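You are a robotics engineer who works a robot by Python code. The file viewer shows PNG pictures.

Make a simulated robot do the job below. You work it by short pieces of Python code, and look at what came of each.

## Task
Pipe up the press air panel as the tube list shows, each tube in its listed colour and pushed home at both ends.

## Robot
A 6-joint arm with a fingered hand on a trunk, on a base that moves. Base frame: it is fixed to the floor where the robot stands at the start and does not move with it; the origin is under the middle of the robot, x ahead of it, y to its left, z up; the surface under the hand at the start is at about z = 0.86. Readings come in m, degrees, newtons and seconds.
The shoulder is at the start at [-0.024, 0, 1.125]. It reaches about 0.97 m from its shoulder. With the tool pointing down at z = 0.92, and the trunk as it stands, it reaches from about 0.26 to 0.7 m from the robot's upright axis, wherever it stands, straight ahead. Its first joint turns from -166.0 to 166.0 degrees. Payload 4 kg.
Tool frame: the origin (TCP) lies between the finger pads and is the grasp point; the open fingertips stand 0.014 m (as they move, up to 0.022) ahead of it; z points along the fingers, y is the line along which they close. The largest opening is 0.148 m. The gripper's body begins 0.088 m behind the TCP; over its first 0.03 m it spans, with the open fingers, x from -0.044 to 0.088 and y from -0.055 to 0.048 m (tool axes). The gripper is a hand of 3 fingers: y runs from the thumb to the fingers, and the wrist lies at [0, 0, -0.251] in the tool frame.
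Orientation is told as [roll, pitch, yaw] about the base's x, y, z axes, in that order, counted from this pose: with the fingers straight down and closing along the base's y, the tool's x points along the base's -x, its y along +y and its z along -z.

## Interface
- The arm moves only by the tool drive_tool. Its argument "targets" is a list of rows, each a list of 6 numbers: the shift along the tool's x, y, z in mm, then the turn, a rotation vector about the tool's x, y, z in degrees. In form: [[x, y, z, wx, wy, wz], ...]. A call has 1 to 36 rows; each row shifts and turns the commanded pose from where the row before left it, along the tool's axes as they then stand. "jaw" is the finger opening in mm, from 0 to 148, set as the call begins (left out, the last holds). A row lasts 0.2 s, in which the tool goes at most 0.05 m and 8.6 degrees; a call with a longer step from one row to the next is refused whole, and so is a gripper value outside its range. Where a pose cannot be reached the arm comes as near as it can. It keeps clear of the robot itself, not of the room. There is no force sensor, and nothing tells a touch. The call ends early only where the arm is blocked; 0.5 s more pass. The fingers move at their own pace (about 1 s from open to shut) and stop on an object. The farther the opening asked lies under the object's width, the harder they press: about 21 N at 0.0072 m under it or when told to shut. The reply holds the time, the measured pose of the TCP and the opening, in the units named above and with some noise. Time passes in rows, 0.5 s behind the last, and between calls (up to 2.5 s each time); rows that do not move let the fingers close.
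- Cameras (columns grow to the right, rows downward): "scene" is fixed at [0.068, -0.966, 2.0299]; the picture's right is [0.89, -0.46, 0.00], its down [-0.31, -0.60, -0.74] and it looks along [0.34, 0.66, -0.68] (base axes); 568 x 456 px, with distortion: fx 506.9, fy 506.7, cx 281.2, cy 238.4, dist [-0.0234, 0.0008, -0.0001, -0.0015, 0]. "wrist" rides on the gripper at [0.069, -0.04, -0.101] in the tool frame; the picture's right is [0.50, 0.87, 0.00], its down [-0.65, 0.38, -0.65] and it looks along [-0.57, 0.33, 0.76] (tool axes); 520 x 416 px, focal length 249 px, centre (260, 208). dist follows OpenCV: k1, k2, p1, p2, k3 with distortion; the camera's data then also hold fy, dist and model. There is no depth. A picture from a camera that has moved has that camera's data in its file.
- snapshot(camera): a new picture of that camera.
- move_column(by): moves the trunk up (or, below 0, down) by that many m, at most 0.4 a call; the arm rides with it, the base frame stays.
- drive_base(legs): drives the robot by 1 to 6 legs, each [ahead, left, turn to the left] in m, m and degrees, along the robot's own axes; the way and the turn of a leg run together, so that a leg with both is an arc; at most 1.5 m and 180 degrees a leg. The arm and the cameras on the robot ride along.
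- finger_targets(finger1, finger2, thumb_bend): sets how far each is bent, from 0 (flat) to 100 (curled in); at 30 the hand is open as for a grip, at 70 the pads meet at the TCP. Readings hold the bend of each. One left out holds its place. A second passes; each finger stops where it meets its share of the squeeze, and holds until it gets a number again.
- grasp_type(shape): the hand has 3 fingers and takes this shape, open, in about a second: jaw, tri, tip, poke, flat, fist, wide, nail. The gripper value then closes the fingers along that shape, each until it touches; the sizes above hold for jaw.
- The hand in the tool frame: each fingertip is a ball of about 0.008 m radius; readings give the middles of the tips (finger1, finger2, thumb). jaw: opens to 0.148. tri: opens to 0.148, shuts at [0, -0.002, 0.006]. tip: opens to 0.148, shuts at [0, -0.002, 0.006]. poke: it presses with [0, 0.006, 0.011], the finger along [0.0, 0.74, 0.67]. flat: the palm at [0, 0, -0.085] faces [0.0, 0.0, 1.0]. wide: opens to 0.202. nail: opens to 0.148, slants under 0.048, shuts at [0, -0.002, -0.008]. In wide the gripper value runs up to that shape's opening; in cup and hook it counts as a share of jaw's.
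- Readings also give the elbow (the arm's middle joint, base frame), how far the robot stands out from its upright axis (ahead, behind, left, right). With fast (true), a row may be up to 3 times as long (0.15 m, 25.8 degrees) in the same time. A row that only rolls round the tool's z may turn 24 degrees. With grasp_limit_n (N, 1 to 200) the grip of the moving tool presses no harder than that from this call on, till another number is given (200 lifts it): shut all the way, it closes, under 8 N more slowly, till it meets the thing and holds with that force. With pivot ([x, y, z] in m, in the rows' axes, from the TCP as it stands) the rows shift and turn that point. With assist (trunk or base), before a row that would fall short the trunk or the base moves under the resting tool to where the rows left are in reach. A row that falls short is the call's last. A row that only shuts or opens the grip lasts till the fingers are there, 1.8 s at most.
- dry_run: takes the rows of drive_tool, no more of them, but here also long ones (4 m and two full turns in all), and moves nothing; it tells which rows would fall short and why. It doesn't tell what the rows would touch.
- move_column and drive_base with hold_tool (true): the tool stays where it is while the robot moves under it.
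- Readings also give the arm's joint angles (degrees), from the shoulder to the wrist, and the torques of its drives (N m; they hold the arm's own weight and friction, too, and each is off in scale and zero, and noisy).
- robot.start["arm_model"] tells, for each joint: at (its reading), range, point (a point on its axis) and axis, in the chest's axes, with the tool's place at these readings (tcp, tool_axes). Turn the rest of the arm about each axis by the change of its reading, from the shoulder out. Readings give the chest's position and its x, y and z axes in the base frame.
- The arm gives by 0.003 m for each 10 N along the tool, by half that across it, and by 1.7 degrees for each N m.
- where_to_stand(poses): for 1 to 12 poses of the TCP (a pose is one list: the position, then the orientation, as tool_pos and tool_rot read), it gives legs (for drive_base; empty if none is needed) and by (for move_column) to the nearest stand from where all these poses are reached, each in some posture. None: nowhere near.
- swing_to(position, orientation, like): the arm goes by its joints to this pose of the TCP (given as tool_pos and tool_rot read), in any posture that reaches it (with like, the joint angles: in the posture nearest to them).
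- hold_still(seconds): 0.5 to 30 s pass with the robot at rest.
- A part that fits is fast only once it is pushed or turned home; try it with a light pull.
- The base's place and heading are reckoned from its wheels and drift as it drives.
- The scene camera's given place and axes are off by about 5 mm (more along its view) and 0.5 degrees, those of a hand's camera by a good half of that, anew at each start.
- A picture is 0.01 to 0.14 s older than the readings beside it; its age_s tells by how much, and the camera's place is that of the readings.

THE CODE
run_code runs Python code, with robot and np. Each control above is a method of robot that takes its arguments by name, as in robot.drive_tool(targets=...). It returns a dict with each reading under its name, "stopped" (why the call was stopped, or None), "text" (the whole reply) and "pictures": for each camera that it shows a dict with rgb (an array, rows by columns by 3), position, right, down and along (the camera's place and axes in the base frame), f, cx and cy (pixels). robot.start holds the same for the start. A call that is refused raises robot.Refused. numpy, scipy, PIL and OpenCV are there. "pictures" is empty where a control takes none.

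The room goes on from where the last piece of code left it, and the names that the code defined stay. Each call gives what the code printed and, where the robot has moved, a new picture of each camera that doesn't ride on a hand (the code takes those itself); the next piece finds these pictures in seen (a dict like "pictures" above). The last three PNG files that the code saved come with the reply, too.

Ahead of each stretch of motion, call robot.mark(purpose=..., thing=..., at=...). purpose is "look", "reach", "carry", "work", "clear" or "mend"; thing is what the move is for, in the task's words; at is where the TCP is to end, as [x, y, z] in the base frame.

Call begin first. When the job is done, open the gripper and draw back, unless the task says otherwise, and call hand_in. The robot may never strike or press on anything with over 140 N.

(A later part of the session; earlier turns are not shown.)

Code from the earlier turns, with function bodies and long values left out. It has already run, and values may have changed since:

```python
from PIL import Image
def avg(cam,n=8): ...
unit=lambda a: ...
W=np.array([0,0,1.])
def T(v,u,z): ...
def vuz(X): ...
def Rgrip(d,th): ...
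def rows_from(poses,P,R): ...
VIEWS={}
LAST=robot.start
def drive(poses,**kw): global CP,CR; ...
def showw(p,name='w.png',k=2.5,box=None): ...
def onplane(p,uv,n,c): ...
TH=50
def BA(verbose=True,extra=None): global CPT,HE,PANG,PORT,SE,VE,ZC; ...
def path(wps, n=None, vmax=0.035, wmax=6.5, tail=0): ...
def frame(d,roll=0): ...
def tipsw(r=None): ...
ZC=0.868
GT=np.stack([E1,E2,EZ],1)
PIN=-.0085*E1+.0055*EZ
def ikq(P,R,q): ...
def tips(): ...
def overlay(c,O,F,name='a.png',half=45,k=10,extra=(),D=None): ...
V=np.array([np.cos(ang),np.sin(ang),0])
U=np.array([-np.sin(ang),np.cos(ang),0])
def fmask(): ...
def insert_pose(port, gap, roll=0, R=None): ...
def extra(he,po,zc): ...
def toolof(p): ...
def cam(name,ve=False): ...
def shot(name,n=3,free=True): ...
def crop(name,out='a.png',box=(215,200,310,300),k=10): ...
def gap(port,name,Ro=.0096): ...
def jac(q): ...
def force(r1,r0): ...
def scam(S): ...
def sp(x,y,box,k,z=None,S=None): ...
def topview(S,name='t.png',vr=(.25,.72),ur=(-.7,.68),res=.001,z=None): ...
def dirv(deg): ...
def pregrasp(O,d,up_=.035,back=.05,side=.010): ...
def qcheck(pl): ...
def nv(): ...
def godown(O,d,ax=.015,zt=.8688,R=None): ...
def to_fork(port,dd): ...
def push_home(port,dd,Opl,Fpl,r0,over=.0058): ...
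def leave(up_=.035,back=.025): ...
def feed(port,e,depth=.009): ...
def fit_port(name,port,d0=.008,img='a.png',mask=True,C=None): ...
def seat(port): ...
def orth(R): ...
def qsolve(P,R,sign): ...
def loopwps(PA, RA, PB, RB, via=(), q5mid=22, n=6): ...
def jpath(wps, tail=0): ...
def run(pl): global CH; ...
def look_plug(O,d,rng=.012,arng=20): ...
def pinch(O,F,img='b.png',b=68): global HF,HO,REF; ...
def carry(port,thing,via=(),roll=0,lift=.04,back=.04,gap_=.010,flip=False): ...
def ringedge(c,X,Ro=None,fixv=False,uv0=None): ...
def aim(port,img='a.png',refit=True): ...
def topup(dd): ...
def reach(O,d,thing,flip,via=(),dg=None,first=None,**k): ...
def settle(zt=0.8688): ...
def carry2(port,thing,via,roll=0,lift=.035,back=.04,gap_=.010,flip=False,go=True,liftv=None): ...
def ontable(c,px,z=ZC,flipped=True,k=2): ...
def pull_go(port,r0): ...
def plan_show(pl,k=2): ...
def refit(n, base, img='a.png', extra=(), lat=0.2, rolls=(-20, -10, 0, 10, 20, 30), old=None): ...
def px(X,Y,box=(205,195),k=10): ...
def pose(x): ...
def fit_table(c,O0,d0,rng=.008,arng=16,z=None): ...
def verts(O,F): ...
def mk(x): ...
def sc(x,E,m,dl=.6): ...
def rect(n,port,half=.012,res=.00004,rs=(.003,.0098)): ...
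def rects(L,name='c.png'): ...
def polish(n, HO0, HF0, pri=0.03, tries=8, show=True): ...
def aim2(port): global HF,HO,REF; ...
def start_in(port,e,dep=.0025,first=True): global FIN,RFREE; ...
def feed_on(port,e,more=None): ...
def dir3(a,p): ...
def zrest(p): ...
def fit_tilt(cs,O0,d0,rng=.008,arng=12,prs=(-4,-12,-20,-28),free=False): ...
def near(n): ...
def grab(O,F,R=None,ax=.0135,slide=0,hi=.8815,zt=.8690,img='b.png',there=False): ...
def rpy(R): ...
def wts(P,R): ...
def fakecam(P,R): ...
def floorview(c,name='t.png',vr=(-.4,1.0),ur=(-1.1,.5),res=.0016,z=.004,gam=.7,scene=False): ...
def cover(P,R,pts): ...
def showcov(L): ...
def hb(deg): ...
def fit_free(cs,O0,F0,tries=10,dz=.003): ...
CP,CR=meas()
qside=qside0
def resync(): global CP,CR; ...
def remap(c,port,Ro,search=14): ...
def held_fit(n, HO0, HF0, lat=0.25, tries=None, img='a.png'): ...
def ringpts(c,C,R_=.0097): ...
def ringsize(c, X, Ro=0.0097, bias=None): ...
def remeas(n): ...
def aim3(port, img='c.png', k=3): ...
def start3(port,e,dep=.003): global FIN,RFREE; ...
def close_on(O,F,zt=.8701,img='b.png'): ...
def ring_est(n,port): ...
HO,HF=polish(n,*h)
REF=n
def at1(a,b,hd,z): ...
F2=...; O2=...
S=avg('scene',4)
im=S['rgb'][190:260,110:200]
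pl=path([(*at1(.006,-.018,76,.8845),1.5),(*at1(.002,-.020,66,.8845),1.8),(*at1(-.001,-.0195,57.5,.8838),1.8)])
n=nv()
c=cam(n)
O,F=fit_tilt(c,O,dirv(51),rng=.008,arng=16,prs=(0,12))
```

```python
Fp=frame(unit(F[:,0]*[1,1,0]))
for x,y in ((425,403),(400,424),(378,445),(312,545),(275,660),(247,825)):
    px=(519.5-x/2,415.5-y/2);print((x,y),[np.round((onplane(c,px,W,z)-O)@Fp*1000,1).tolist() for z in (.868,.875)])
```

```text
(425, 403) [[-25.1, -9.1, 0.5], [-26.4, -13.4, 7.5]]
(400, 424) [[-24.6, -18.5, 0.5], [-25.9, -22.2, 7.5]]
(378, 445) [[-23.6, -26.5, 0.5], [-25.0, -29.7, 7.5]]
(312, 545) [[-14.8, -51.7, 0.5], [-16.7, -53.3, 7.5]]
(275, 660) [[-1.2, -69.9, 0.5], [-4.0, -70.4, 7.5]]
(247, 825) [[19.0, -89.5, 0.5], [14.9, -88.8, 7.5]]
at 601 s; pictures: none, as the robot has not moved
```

```python
Rg=Rgrip(dirv(59),TH);Pg=O-.012*Fp[:,0]-Rg@PIN;Pg[2]=.8815;print(np.round(ikq(Pg,Rg,LAST['joint angles'])),np.round(vuz(Pg-CP)*1000,1))
drive(path([(Pg,Rg,2.4)]));print('open',np.round((tipsw()[:2]-O)@Fp*1000,1).tolist())
close_on(O,frame(dirv(53)),zt=.8700)
```

```text
[-46.  35.   0. 140. 159.  48.  -7.] [-7.3 -3.7 -2.3]
t 602.1 stop None tcp [0.3209 0.3494 0.8813] err mm [ 1.4  1.2 -0.2] deg [-0.1  -0.17 -0.19] q [-46.2  34.7 139.6 159.6  47.5  -6.6] tq [ -1.07 -15.55  -1.79  -0.1    0.76   0.16] bend [62.0, 62.0, 95.0] op 0.0263
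open [[-8.8, -20.1, 1.8], [-14.7, 17.8, 2.0]]
t 603.1 stop None tcp [0.3209 0.3494 0.8813] err mm [ 1.4  1.2 -0.2] deg [-0.05 -0.09 -0.19] q [-46.2  34.7 139.6 159.6  47.5  -6.6] tq [ -1.48 -16.4   -1.66   0.03   0.93   0.06] bend [65.0, 65.0, 95.0] op 0.0253
tips [[-9.0, 16.2, 6.3], [-8.8, -15.7, 6.1], [-25.3, 0.1, -27.5]] world [[0.3343, 0.3402, 0.8704], [0.307, 0.3567, 0.8706], [0.3017, 0.3174, 0.8796]]
tips z 0.8705 need -0.5 sink -1.6
t 603.9 stop None tcp [0.32   0.3482 0.8798] err mm [ 0.5 -0.1 -0.1] deg [-0.1  -0.17 -0.19] q [-46.   35.1 139.5 159.4  47.7  -6.7] tq [ -1.42 -16.36  -1.3    0.03   0.85   0.11] bend [65.0, 65.0, 94.0] op 0.0256
settled [[-9.8, -15.6, 1.4], [-13.1, 15.7, 2.6]]
t 605.2 stop None tcp [0.3201 0.3483 0.8798] err mm [ 0.6  0.  -0.1] deg [-0.1  -0.17 -0.19] q [-46.   35.1 139.5 159.4  47.7  -6.7] tq [ -1.5  -16.29  -1.45   0.03   0.77   0.07] bend [65.0, 65.0, 95.0] op 0.0272
tips [[-7.0, 12.8, 7.5], [-7.3, -13.9, 7.7], [-25.3, 0.1, -27.5]] world [[0.3317, 0.3427, 0.8697], [0.3088, 0.3565, 0.8692], [0.3008, 0.3163, 0.8781]]
tip distance 26.7
held: score 7.59 pitch up 6.6 yaw left -5.1 roll -12.6; pinch in plug frame [-5.9 -0.1  1.1] tip(tool) [ 6.4  1.3 21.9] spread [0.1, 0.9, 3.8, 1.8]
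at 605 s; pictures: scene, b.png
```

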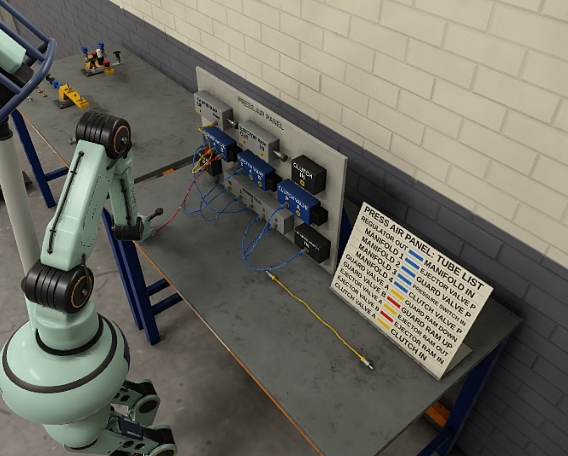

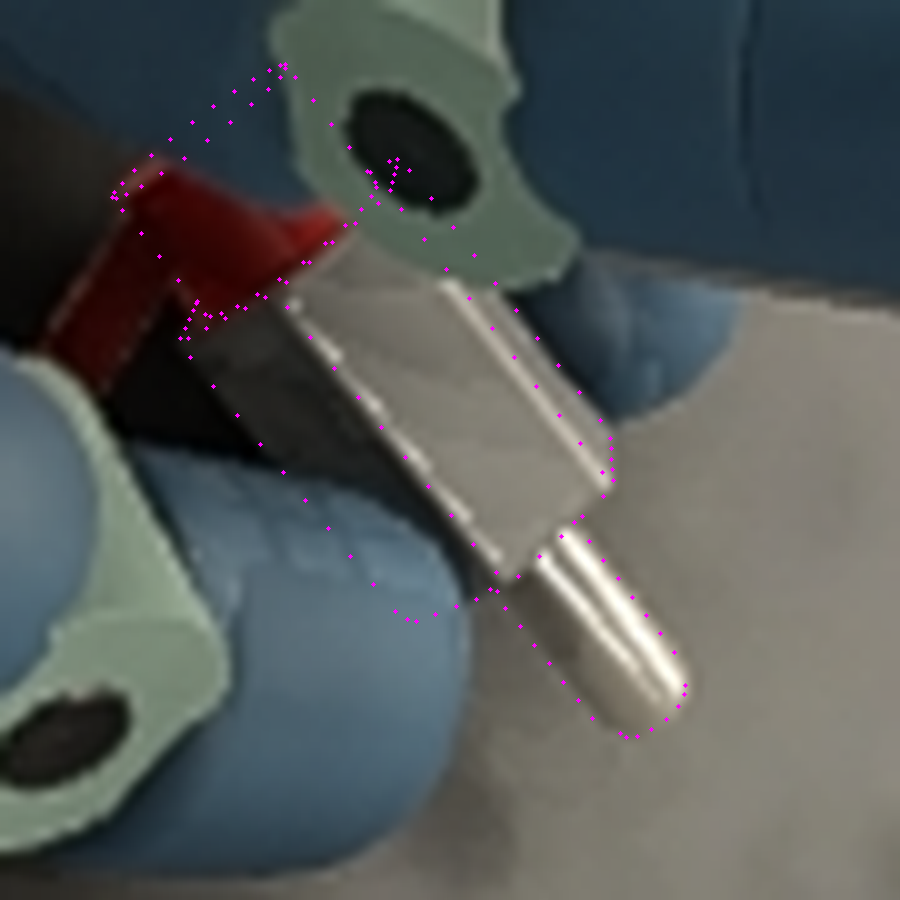

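```python
c=cam(REF);P,R=c['T'];Fn=Rgrip([1,0,0],TH)
for nm_,(x,y),xx in (('pip disc',(640,425),.010),('pip rim',(695,425),.008),('pip rim',(670,455),.008),('prox edge',(800,310),.0),('prox edge',(893,185),.0),('dip disc',(487,400),.008)):
    X=onplane(c,(519.5-x/2,415.5-y/2),R[:,0],P@R[:,0]+xx);t=R.T@(X-P);print(nm_,np.round(t*1000,1),'fwd,left,up',np.round(Fn@t*1000,1))
print('shoulder',np.round(Fn@HO*1000,1))
for roll in (0,3,8):
    Pi,Ri=insert_pose('GU',-.007,roll);print(roll,np.round(qside(Pi,Ri,1)),'tcp to face',round((PORT['GU']-Pi)@V*1000,1),'tool pitch',round(np.degrees(np.arcsin(-Ri[2,2])),1))
```

```text
pip disc [ 10.  -29.2 -38.9] fwd,left,up [-11.  -10.   47.4]
pip rim [  8.  -37.3 -41.6] fwd,left,up [-7.9 -8.  55.3]
pip rim [  8.  -35.3 -32.2] fwd,left,up [-2.  -8.  47.8]
prox edge [ -0.  -44.  -61.6] fwd,left,up [-18.9   0.   73.3]
prox edge [ -0.  -46.6 -79.1] fwd,left,up [-30.6   0.   86.5]
dip disc [  8.    3.4 -25.9] fwd,left,up [-22.   -8.   14.1]
shoulder [  7.2  -0.1 -10.8]
0 [-54.  38.   0.  53. 142. -51.  50.] tcp to face 12.7 tool pitch 46.6
3 [-53.  37.   0.  56. 143. -48.  51.] tcp to face 12.7 tool pitch 46.3
8 [-52.  35.   0.  60. 146. -42.  53.] tcp to face 12.7 tool pitch 45.3
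at 605 s; pictures: none, as the robot has not moved
```

```python
import inspect
print(np.round(vuz(CP),4),LAST['joint angles'],LAST.keys())
n=nv();shot(n,4,free=False);c=cam(n);P,R=c['T'];Image.fromarray(np.clip(c['rgb'],0,255).astype(np.uint8)).resize((1040,832),Image.BICUBIC).save('a.png')
S=avg('scene',3);Image.fromarray(np.clip(S['rgb'],0,255).astype(np.uint8)).resize((1136,912),Image.BICUBIC).save('b.png')
```

```text
[0.3195 0.3483 0.8799] [-46.0, 35.1, 0.0, 139.5, 159.4, 47.7, -6.7] dict_keys(['stopped', 'text', 'time', 'tool_pos', 'tool_rot', 'opening', 'shape', 'bend', 'fingertips', 'joint angles', 'joint torques', 'elbow', 'trunk travel left (down, up)', 'robot x, y, heading', 'stands out', 'chest position', 'chest axes', 'pictures'])
at 605 s; pictures: a.png, b.png
```

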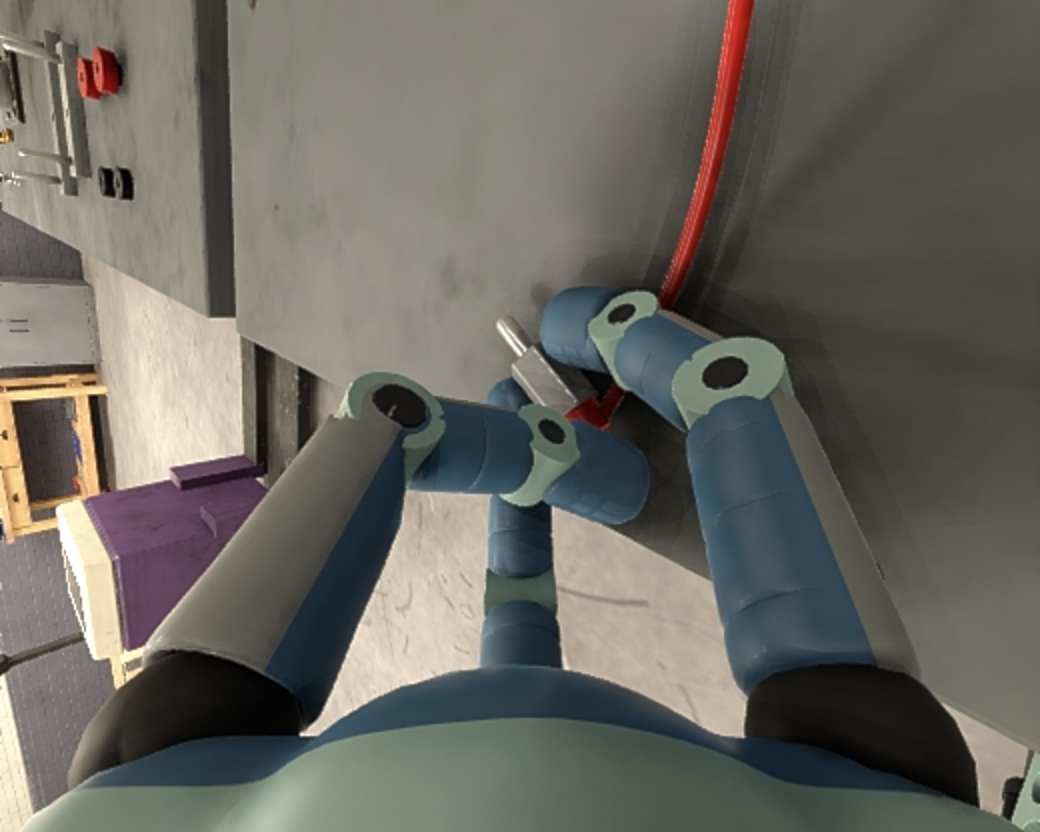

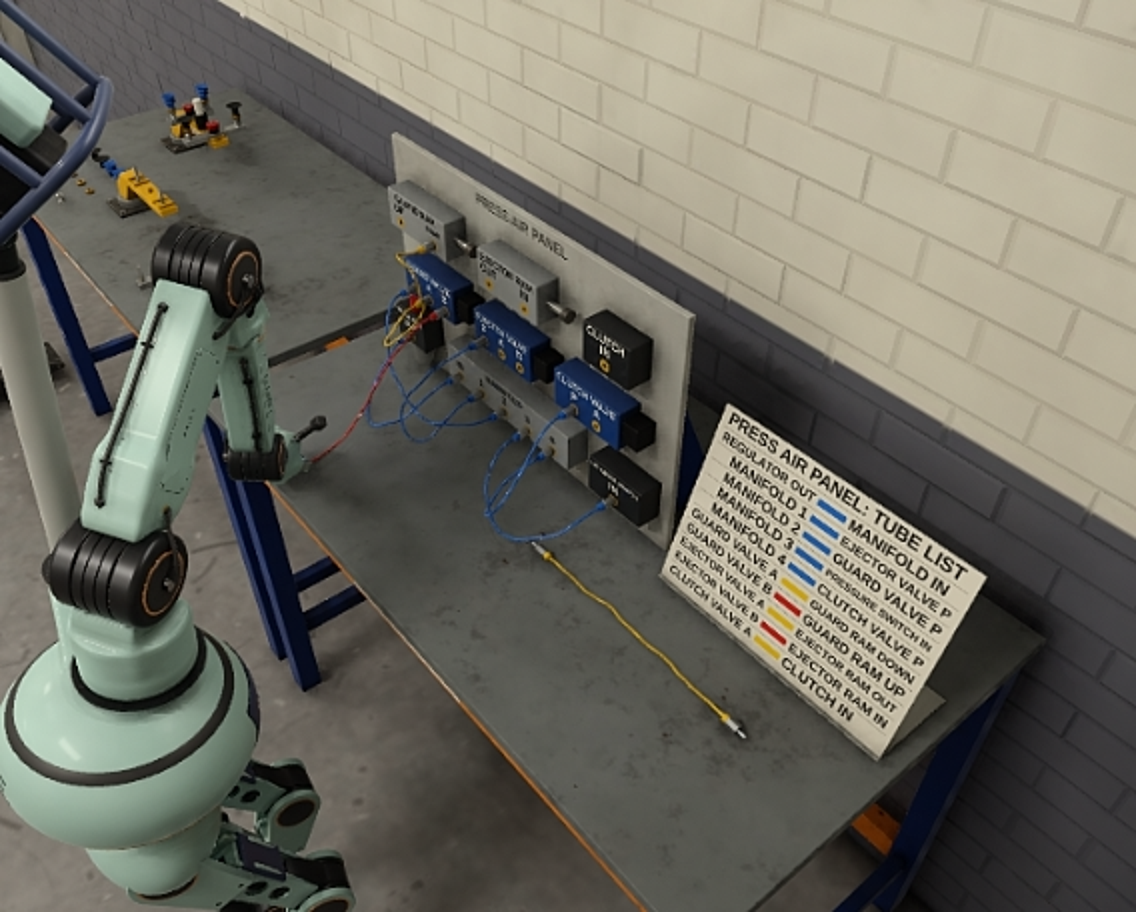

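```python
Pg,Rg=insert_pose('GU',.012,3)
print(np.round(vuz(Pg),4),np.round(qside(Pg,Rg,1)),np.round(vuz(PORT['GU']),4))
P1=CP+.02*V-.003*U+.04*W
robot.mark(purpose='carry',thing='red tube, second end, to GUARD RAM UP',at=[float(x) for x in Pg])
r=drive(path([(CP+.002*V+.012*W,CR,1.5),(P1,CR,2)]))
n=nv();shot(n,4);c=cam(n);tips()
h=polish(n,HO,HF);P,R=c['T'];overlay(c,P+R@h[0],R@h[1],'a.png')
showw(VIEWS[n],'b.png',2)
```

```text
[0.6107 0.4168 1.1904] [-54.  34.   0.  62. 141. -47.  55.] [0.6424 0.4179 1.1789]
t 606.6 stop None tcp [0.3392 0.3442 0.9196] err mm [-0.3 -1.1 -0.3] deg [-0.1  -0.17 -0.19] q [-44.2  28.  138.4 154.   40.3  -1.6] tq [ -0.83 -15.04  -3.18   0.07   0.98   0.09] bend [65.0, 65.0, 95.0] op 0.027
tips [[-8.1, 12.6, 8.3], [-7.3, -13.9, 7.7], [-25.3, 0.1, -27.5]] world [[0.3506, 0.3386, 0.9081], [0.328, 0.3524, 0.909], [0.32, 0.3122, 0.9179]]
 8.06 pitch 8.3 yaw -5.1 [-5.9 -0.4  1.8] [ 5.8  0.7 22.4]
 8.06 pitch 8.3 yaw -5.0 [-5.9 -0.4  1.8] [ 5.8  0.7 22.4]
 8.06 pitch 8.4 yaw -5.2 [-5.9 -0.4  1.7] [ 5.8  0.8 22.3]
 8.06 pitch 8.2 yaw -5.0 [-5.9 -0.3  1.6] [ 5.9  0.8 22.3]
at 607 s; pictures: scene, a.png, b.png
```

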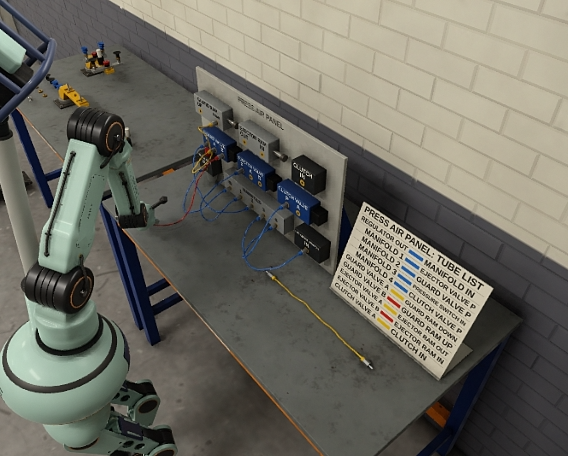

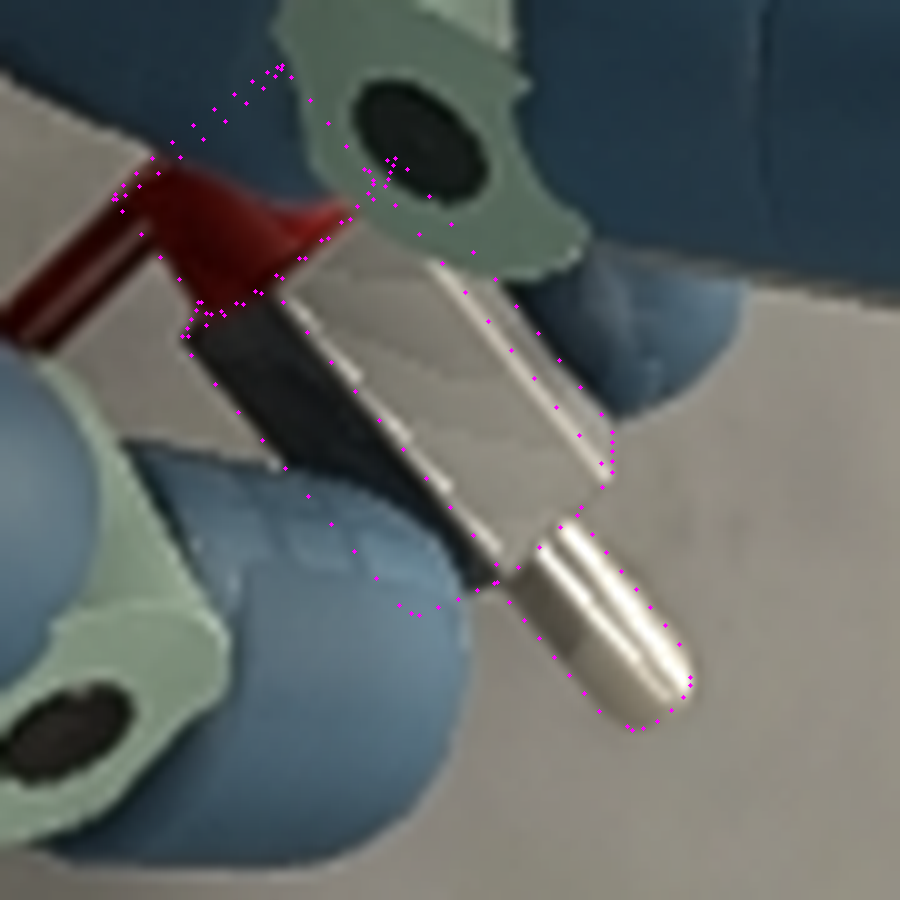

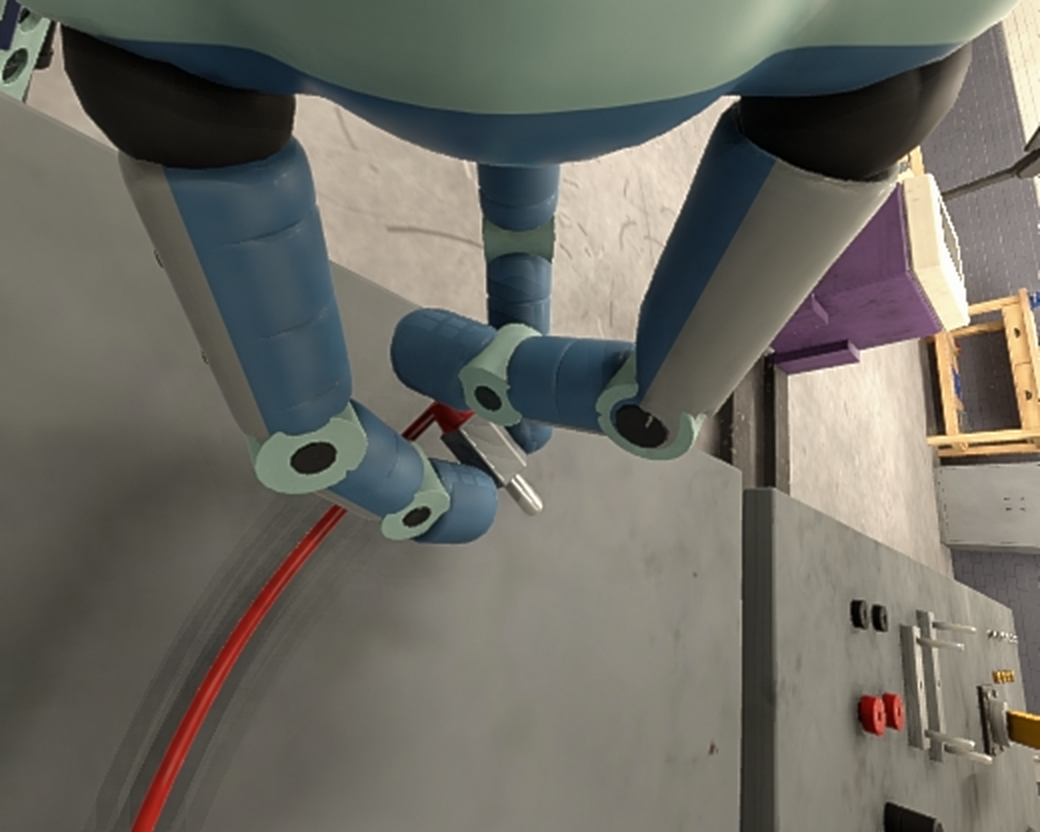

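```python
HO,HF=h;REF=n
for ro in(0,3,8):
    Pg,Rg=insert_pose('GU',.012,ro);print(ro,np.round(vuz(Pg),4),np.round(qside(Pg,Rg,1)))
Pg,Rg=insert_pose('GU',.014,3)
pl,QQ=jpath([(T(.40,.345,1.03),None,3,0),(T(.45,.37,1.16),None,3,0),(T(.53,.41,1.205),Rg,3,1),(Pg,Rg,4,1)])
plan_show(pl,1);print(np.round(QQ))
print(robot.dry_run(targets=rows_from(pl[:36],CP,CR))['text'])
GBr=PORT['GB']-.03*V
print([round(float(np.linalg.norm(P-GBr)),3) for P,R in pl])
S=avg('scene',4);Image.fromarray(np.clip(S['rgb'],0,255).astype(np.uint8)[70:270,110:310]).resize((1000,1000),Image.BICUBIC).save('a.png')
```

```text
0 [0.6112 0.4169 1.1918] [-54.  36.   0.  56. 143. -52.  50.]
3 [0.6112 0.4162 1.1917] [-54.  35.   0.  59. 144. -49.  52.]
8 [0.6112 0.4151 1.1915] [-52.  32.   0.  63. 147. -43.  53.]
rows 19 q min [-58.   8.  60. 138. -49.   1.] max [-44.  34. 137. 153.  37.  61.] end [-54.  34.  60. 144. -49.  52.] pitch [41. 44. 47. 48. 48. 48. 48.]
[0.347 0.345 0.934] wrist [0.247 0.184 1.098] cam [0.379 0.265 1.03 ] dir 58 pitch -1
[0.357 0.345 0.951] wrist [0.254 0.188 1.118] cam [0.388 0.265 1.047] dir 56 pitch -2
[0.368 0.345 0.972] wrist [0.262 0.193 1.142] cam [0.398 0.265 1.068] dir 54 pitch -3
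[0.381 0.345 0.995] wrist [0.271 0.201 1.168] cam [0.408 0.265 1.092] dir 51 pitch -4
[0.394 0.346 1.021] wrist [0.279 0.21  1.197] cam [0.419 0.265 1.118] dir 48 pitch -5
[0.407 0.349 1.048] wrist [0.286 0.222 1.228] cam [0.428 0.268 1.146] dir 44 pitch -6
[0.419 0.354 1.078] wrist [0.291 0.238 1.261] cam [0.435 0.273 1.177] dir 40 pitch -7
[0.431 0.36  1.109] wrist [0.296 0.256 1.294] cam [0.441 0.279 1.208] dir 36 pitch -7
[0.443 0.367 1.14 ] wrist [0.301 0.276 1.326] cam [0.447 0.285 1.239] dir 31 pitch -8
[0.46  0.375 1.164] wrist [0.311 0.299 1.351] cam [0.457 0.293 1.263] dir 25 pitch -8
[0.482 0.386 1.178] wrist [0.328 0.326 1.367] cam [0.471 0.305 1.278] dir 19 pitch -9
[0.505 0.397 1.191] wrist [0.345 0.353 1.379] cam [0.485 0.318 1.29 ] dir 13 pitch -9
[0.526 0.406 1.2  ] wrist [0.362 0.375 1.388] cam [0.499 0.328 1.298] dir 8 pitch -8
[0.544 0.411 1.202] wrist [0.379 0.386 1.389] cam [0.514 0.333 1.3  ] dir 6 pitch -8
[0.561 0.412 1.2  ] wrist [0.396 0.388 1.387] cam [0.53  0.335 1.298] dir 5 pitch -8
[0.576 0.414 1.197] wrist [0.41  0.389 1.385] cam [0.545 0.336 1.295] dir 5 pitch -8
[0.589 0.415 1.195] wrist [0.424 0.39  1.382] cam [0.558 0.337 1.293] dir 5 pitch -8
[0.6   0.415 1.193] wrist [0.435 0.39  1.38 ] cam [0.57  0.338 1.291] dir 6 pitch -8
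[0.609 0.416 1.192] wrist [0.443 0.39  1.378] cam [0.578 0.338 1.289] dir 6 pitch -8
[0.609 0.416 1.192] wrist [0.443 0.39  1.378] cam [0.578 0.338 1.289] dir 6 pitch -8
[[-44.  25. 137. 153.  37.   1.]
 [-45.  23. 136. 152.  32.   5.]
 [-45.  19. 134. 151.  26.   9.]
 [-46.  16. 132. 150.  20.  13.]
 [-47.  13. 129. 149.  13.  19.]
 [-48.  11. 125. 147.   6.  24.]
 [-50.   9. 121. 146.  -2.  30.]
 [-52.   8. 116. 144. -10.  36.]
 [-54.   8. 110. 143. -18.  42.]
 [-56.  10. 104. 141. -26.  47.]
 [-57.  14.  96. 140. -33.  52.]
 [-58.  18.  88. 139. -39.  57.]
 [-58.  22.  80. 138. -45.  61.]
 [-58.  25.  74. 139. -47.  61.]
 [-57.  27.  71. 140. -48.  59.]
 [-56.  29.  68. 141. -48.  57.]
 [-55.  31.  65. 143. -48.  55.]
 [-54.  33.  62. 143. -48.  53.]
 [-54.  34.  60. 144. -49.  52.]]
every row is in reach
fingertips at the last pose, as now bent (base frame): [[0.512, 0.522, 1.18], [0.504, 0.548, 1.181], [0.474, 0.523, 1.196]]
[0.295, 0.28, 0.262, 0.243, 0.225, 0.21, 0.2, 0.196, 0.197, 0.197, 0.194, 0.194, 0.195, 0.192, 0.186, 0.181, 0.178, 0.176, 0.175]
at 607 s; pictures: scene, a.png
```

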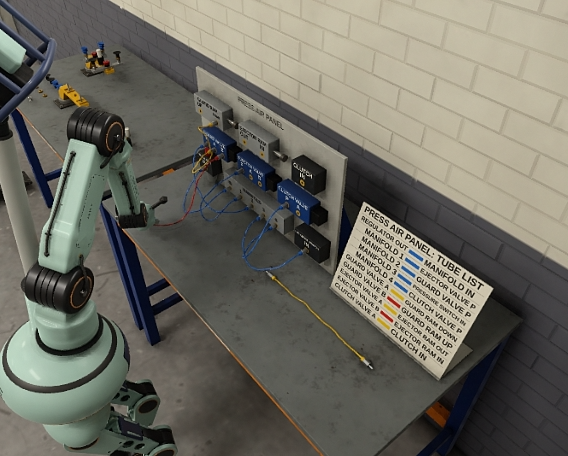

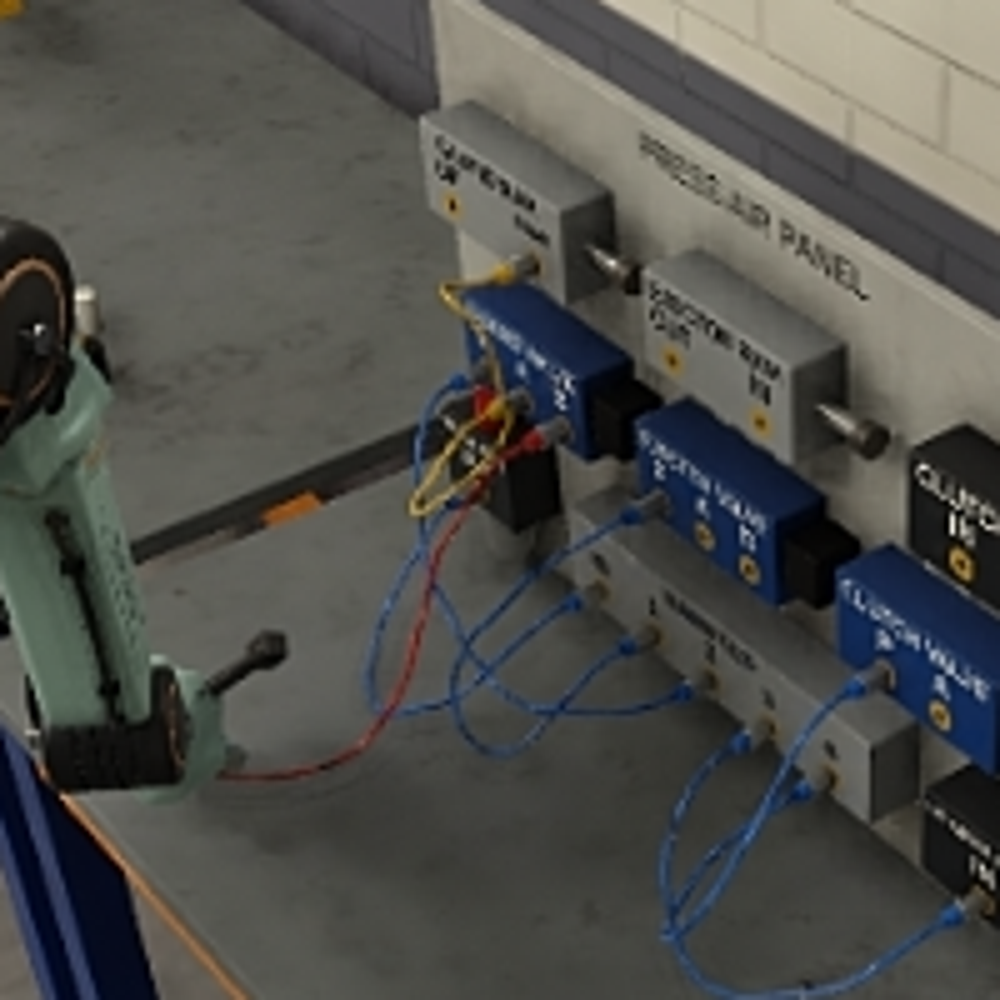

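```python
pl,QQ=jpath([(T(.375,.335,1.03),None,4,0),(T(.43,.355,1.165),None,5,0),(T(.53,.405,1.205),Rg,5,1),(Pg,Rg,5,1)])
print(robot.dry_run(targets=rows_from(pl[:36],CP,CR))['text'])
print([round(float(np.linalg.norm(P-GBr)),3) for P,R in pl]);print(np.round(QQ[:,0]))
assert QQ[:,0].min()>-58.6
k=[i for i,(P,R) in enumerate(pl) if P@V>.535][0]
r=run(pl[:k+1]);rest=pl[k+1:]
n=nv();shot(n,4);c=cam(n);tips()
h=polish(n,HO,HF);P,R=c['T'];overlay(c,P+R@h[0],R@h[1],'a.png')
showw(VIEWS[n],'b.png',2)
S=avg('scene',4);Image.fromarray(np.clip(S['rgb'],0,255).astype(np.uint8)[40:240,110:310]).resize((1000,1000),Image.BICUBIC).save('c.png')
```

```text
rows 23 q min [-58.   4.  60. 138. -49.   1.] max [-44.  34. 138. 153.  37.  61.] end [-54.  34.  60. 144. -49.  52.] pitch [41. 43. 45. 46. 48. 48. 48. 48.]
every row is in reach
fingertips at the last pose, as now bent (base frame): [[0.512, 0.522, 1.18], [0.504, 0.548, 1.181], [0.473, 0.523, 1.196]]
[0.299, 0.288, 0.276, 0.263, 0.251, 0.239, 0.228, 0.22, 0.214, 0.213, 0.212, 0.207, 0.2, 0.196, 0.195, 0.194, 0.19, 0.185, 0.181, 0.178, 0.177, 0.176, 0.175]
[-44. -45. -45. -45. -46. -47. -48. -50. -51. -53. -55. -56. -57. -57. -58. -58. -58. -57. -56. -55. -55. -54. -54.]
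t 610.5 stop None tcp [0.5457 0.4035 1.2006] err mm [ 1.2 -3.5 -2. ] deg [ 0.14  0.13 -0.11] q [-57.4  24.4  75.4 138.9 -46.6  60.8] tq [ -2.48 -19.88  -7.84  -0.41   0.57   0.07] bend [65.0, 65.0, 95.0] op 0.0267
tips [[-8.1, 12.6, 8.3], [-7.3, -13.9, 7.7], [-23.4, 0.3, -27.2]] world [[0.5462, 0.3916, 1.1883], [0.5442, 0.4179, 1.1908], [0.5104, 0.3999, 1.2054]]
 7.86 pitch 9.3 yaw -5.5 [-6.  -0.3  1.7] [ 6.2  0.9 22.2]
 7.85 pitch 9.4 yaw -5.5 [-6.1 -0.5  1.9] [ 6.1  0.8 22.4]
 7.85 pitch 9.2 yaw -5.4 [-6.  -0.2  1.5] [ 6.2  1.  22. ]
 7.83 pitch 8.9 yaw -5.2 [-5.9 -0.1  1.3] [ 6.3  1.1 21.9]
at 611 s; pictures: scene, a.png, b.png, c.png
```

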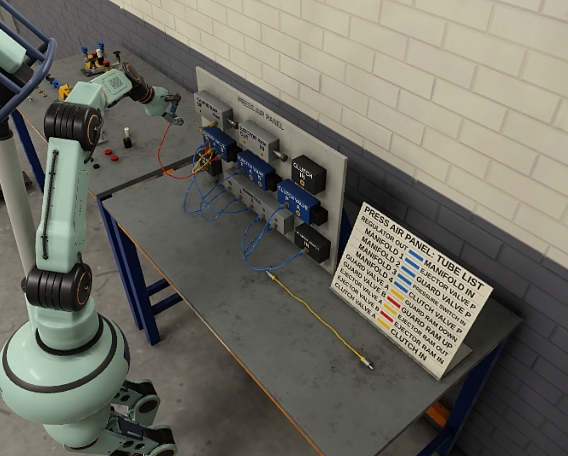

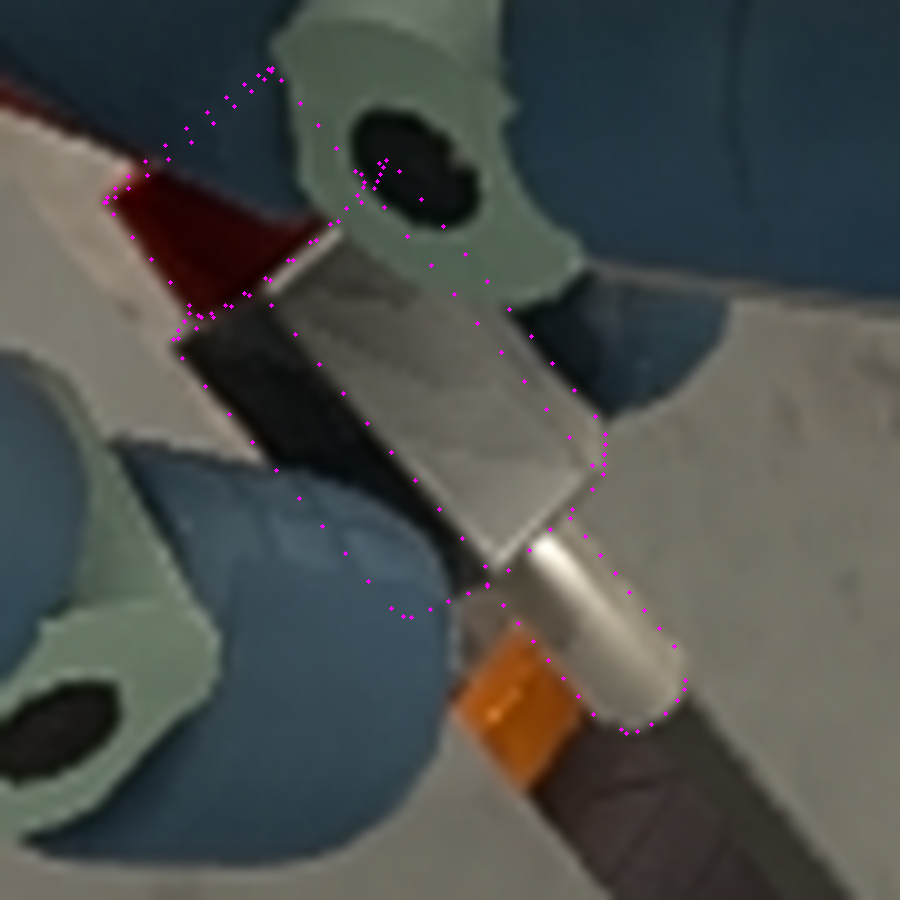

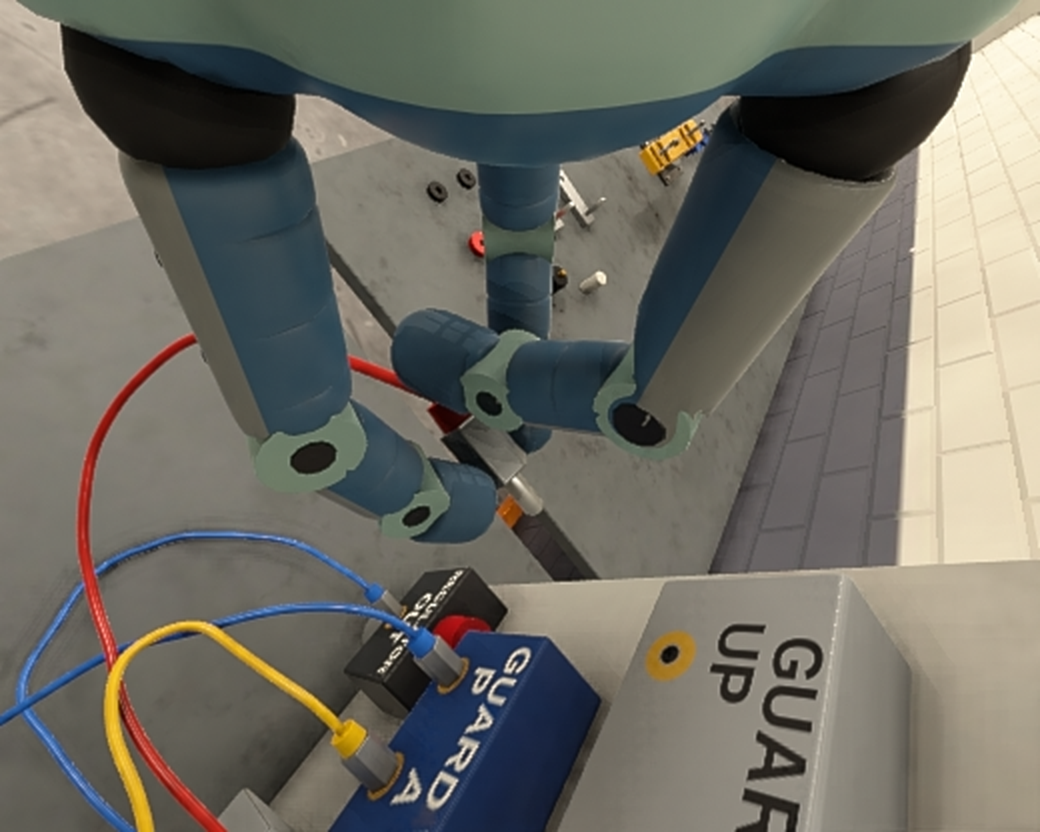

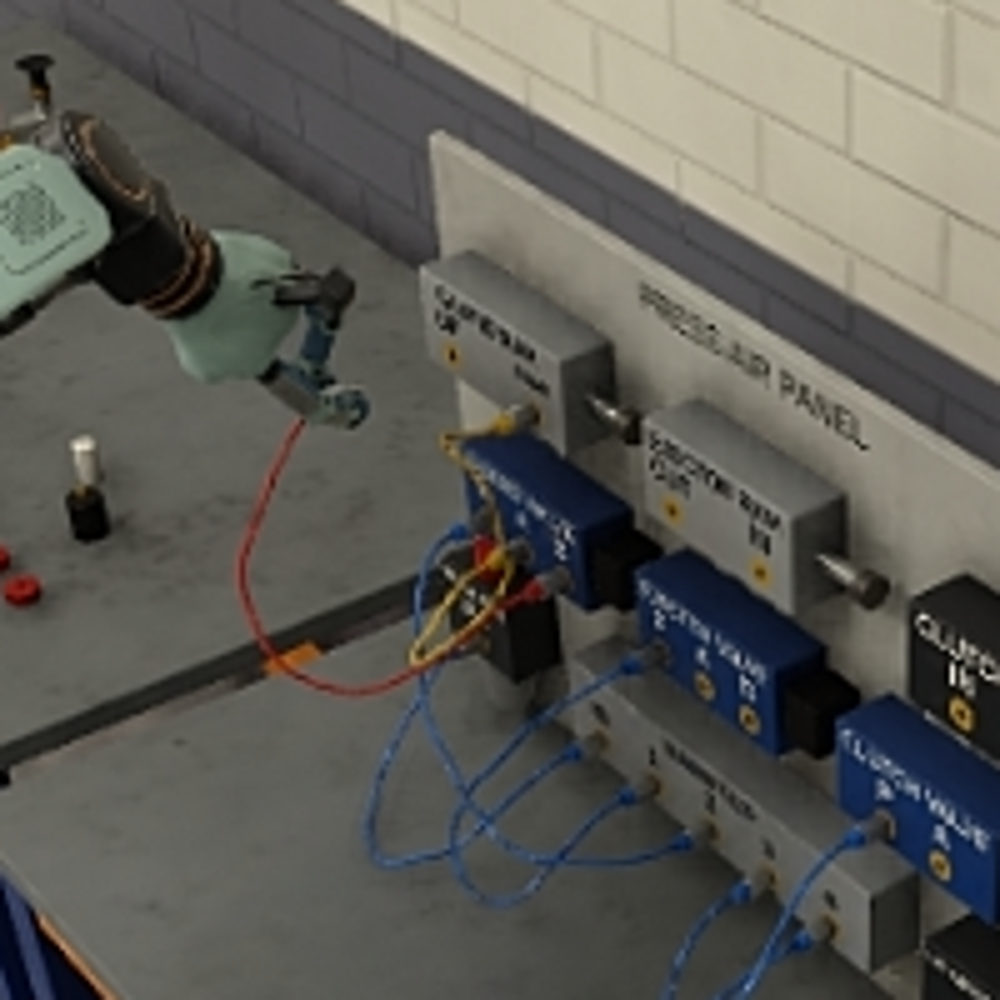

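```python
HO,HF=h;REF=n
C1,C0=ring_est(n,'GU')
Pg,Rg=insert_pose('GU',.012,3);print(np.round(qside(Pg,Rg,1)))
r=run(path([(Pg,Rg,4.5)]))
n=nv();shot(n,6,free=False);c=cam(n);tips()
C1,C0=ring_est(n,'GU')
h=polish(n,HO,HF);P,R=c['T'];overlay(c,P+R@h[0],R@h[1],'a.png',extra=[C1])
showw(VIEWS[n],'b.png',2)
```

```text
los [ 0.65  0.45 -0.61] plane [-0.   1.1  0.3] size [ 2.2  2.7 -1.8] free blur -0.20 [-1.   0.5  1.2] 120
[-53.  35.   0.  58. 146. -50.  50.]
t 612.2 stop None tcp [0.6097 0.4142 1.19  ] err mm [-1.6 -2.1 -1.6] deg [-0.09 -0.42 -0.16] q [-53.5  34.8  59.  145.1 -49.   50.9] tq [ -1.81 -22.38  -7.79  -0.43   0.64   0.12] bend [65.0, 65.0, 95.0] op 0.0275
tips [[-8.1, 12.6, 8.3], [-7.3, -13.9, 7.7], [-24.7, 0.4, -27.8]] world [[0.6102, 0.4022, 1.1777], [0.608, 0.4285, 1.1802], [0.573, 0.4101, 1.1945]]
los [ 0.43  0.53 -0.74] plane [-0.   2.5 -2.9] size [-0.6  1.8 -1.8] free blur 0.02 [-1.1  1.2 -1. ] 120
 7.60 pitch 10.6 yaw -6.5 [-6.   0.4  0.7] [ 7.1  2.  20.9]
 7.59 pitch 10.5 yaw -6.3 [-5.9  0.4  0.5] [ 7.1  2.  20.8]
 7.56 pitch 10.3 yaw -6.1 [-6.  -0.   1.3] [ 6.7  1.5 21.5]
 7.55 pitch 10.2 yaw -6.4 [-5.9  0.4  0.6] [ 7.   1.9 21. ]
at 612 s; pictures: scene, a.png, b.png
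```

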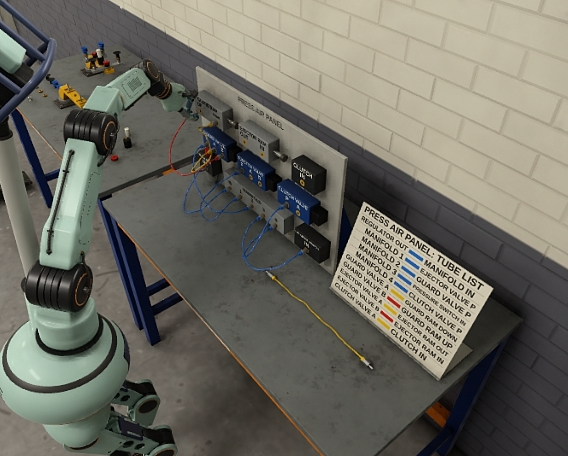

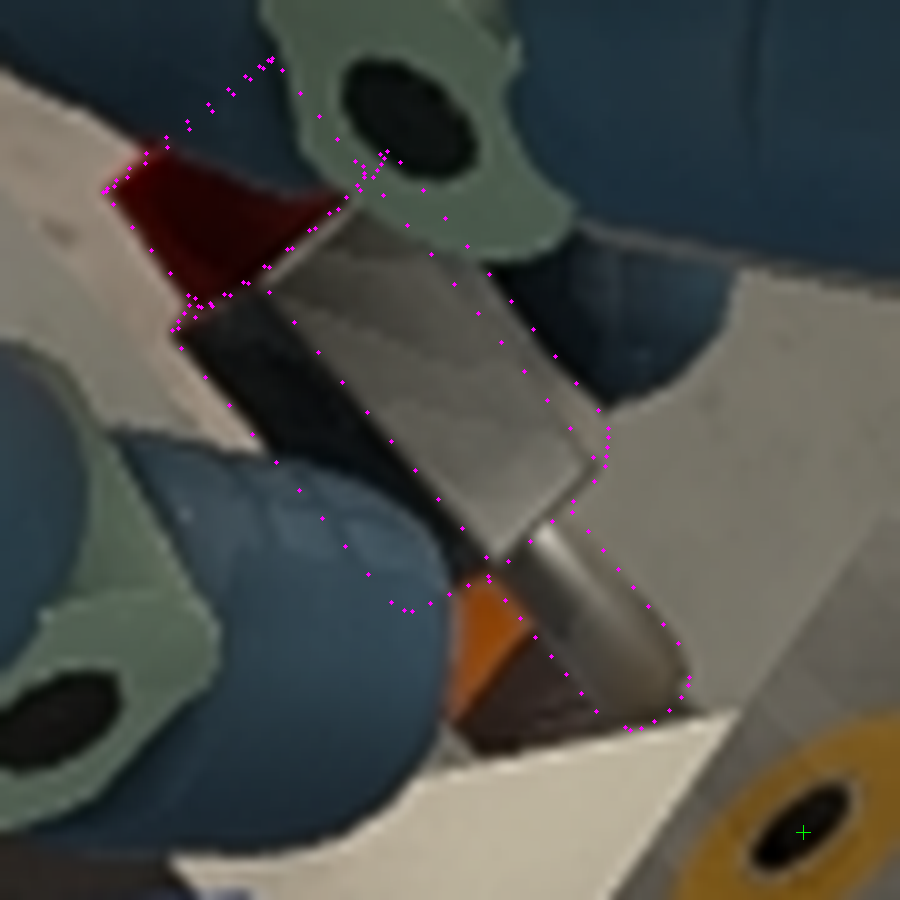

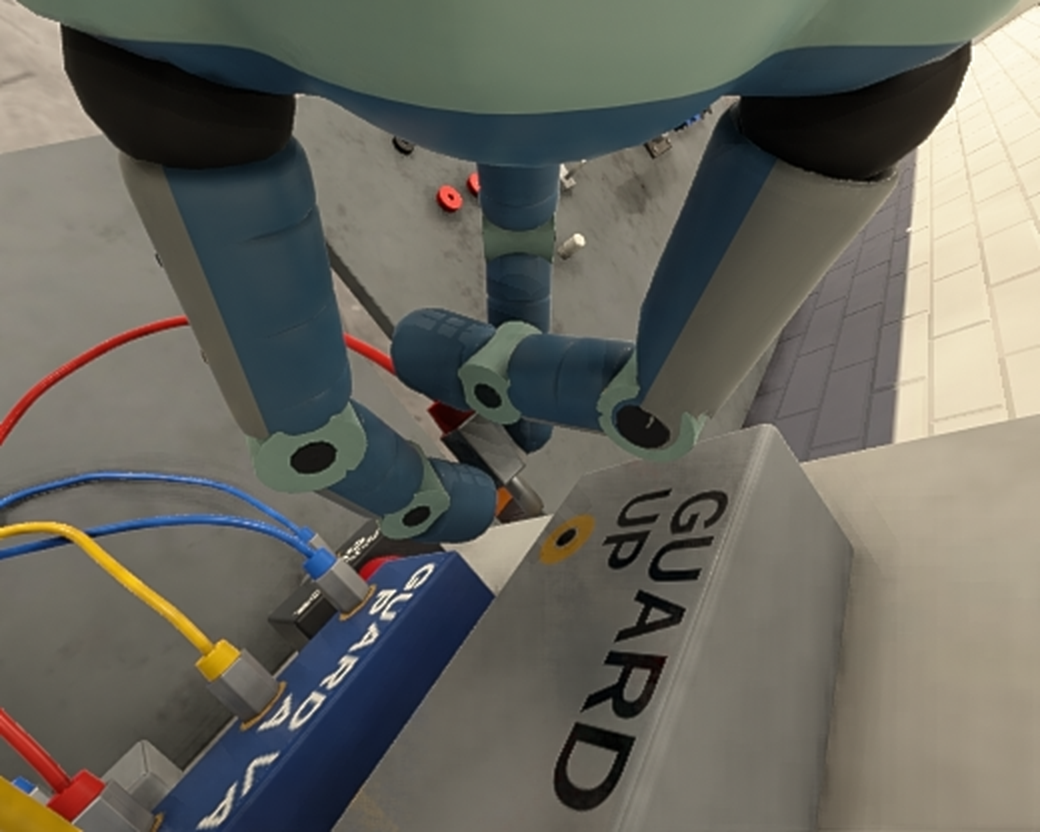

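```python
n=nv();shot(n,10,free=False);c=cam(n)
C1,C0=ring_est(n,'GU');CW=.5*(C1+C0)
h1=polish(n,HO,HF,pri=.08)
print(np.round((HO+.0138*HF[:,0])@GT*1000,1),np.round((h1[0]+.0138*h1[1][:,0])@GT*1000,1))
P,R=c['T'];overlay(c,P+R@h1[0],R@h1[1],'a.png',extra=[C1])
```

```text
los [ 0.43  0.53 -0.74] plane [-0.   2.5 -2.8] size [-0.6  1.8 -1.8] free blur 0.00 [-1.2  1.1 -0.9] 120
 7.55 pitch 10.3 yaw -6.1 [-6.1 -0.2  1.5] [ 6.6  1.3 21.8]
 7.55 pitch 10.3 yaw -6.1 [-6.  -0.2  1.5] [ 6.6  1.3 21.7]
 7.54 pitch 10.0 yaw -6.0 [-6.   0.   1.2] [ 6.6  1.5 21.5]
 7.52 pitch 10.1 yaw -6.0 [-6.  -0.   1.3] [ 6.6  1.4 21.6]
[ 6.2  0.9 22.1] [ 6.6  1.4 21.6]
at 612 s; pictures: a.png
```

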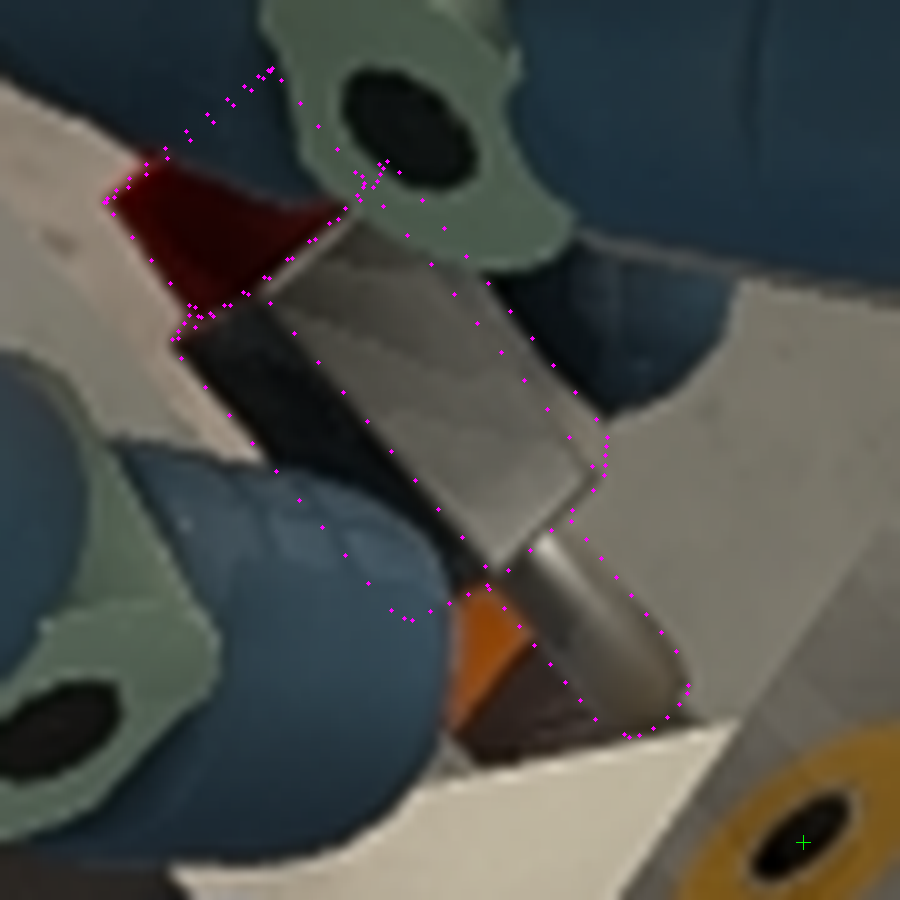

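```python
HO,HF=h1;REF=n;PORT['GU']=CW.copy()
e=aim3('GU')
assert e@V>.009 and np.linalg.norm(e-(e@V)*V)<.006
e=start3('GU',e)
```

```text
W252 ring moved [ 0. -0. -0.] port - tip mm [13.11  2.84 -0.95] axis left -0.8 up 1.3
t 613.4 stop None tcp [0.6207 0.4177 1.1888] err mm [-0.3 -0.3 -1. ] deg [ 0.28 -0.09 -0.14] q [-52.8  36.6  55.6 146.9 -49.9  48.9] tq [ -1.97 -23.    -7.53  -0.41   0.7    0.07] bend [65.0, 65.0, 95.0] op 0.0271
W253 ring moved [0.5 0.4 0.5] port - tip mm [2.55 0.85 0.37] axis left -0.8 up 0.9
t 614.0 stop None tcp [0.6218 0.4178 1.1883] err mm [-0.7 -1.  -1.9] deg [ 0.28 -0.09 -0.14] q [-52.8  36.9  55.2 147.  -50.   48.7] tq [ -1.3  -23.37  -7.85  -0.4    0.74   0.05] bend [65.0, 64.0, 95.0] op 0.0266
W254 ring moved [0.1 0.2 0.2] port - tip mm [ 1.79  0.92 -0.14] axis left -0.8 up 1.0
t 615.0 stop None tcp [0.6244 0.4174 1.1905] err mm [-2.9 -2.   0.4] deg [ 0.17  0.   -0.13] q [-52.6  37.8  53.4 147.6 -50.9  47.7] tq [ -0.09 -22.1   -9.1   -0.92   1.45   0.06] bend [64.0, 64.0, 95.0] op 0.026
force [ 5.2  1.1 -0.3]
tips [[-10.4, 11.9, 8.5], [-9.9, -13.8, 9.2], [-25.0, 0.1, -27.9]] world [[0.6232, 0.4062, 1.1765], [0.6216, 0.4319, 1.178], [0.5874, 0.4136, 1.1951]]
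W255 ring moved [0.  0.1 0.1] port - tip mm [-1.08  0.58 -1.22] axis left -0.8 up 0.8
W254 [ 0.36  0.54 -0.76]
W255 [ 0.34  0.54 -0.77]
at 615 s; pictures: scene, c.png, b.png, a.png
```

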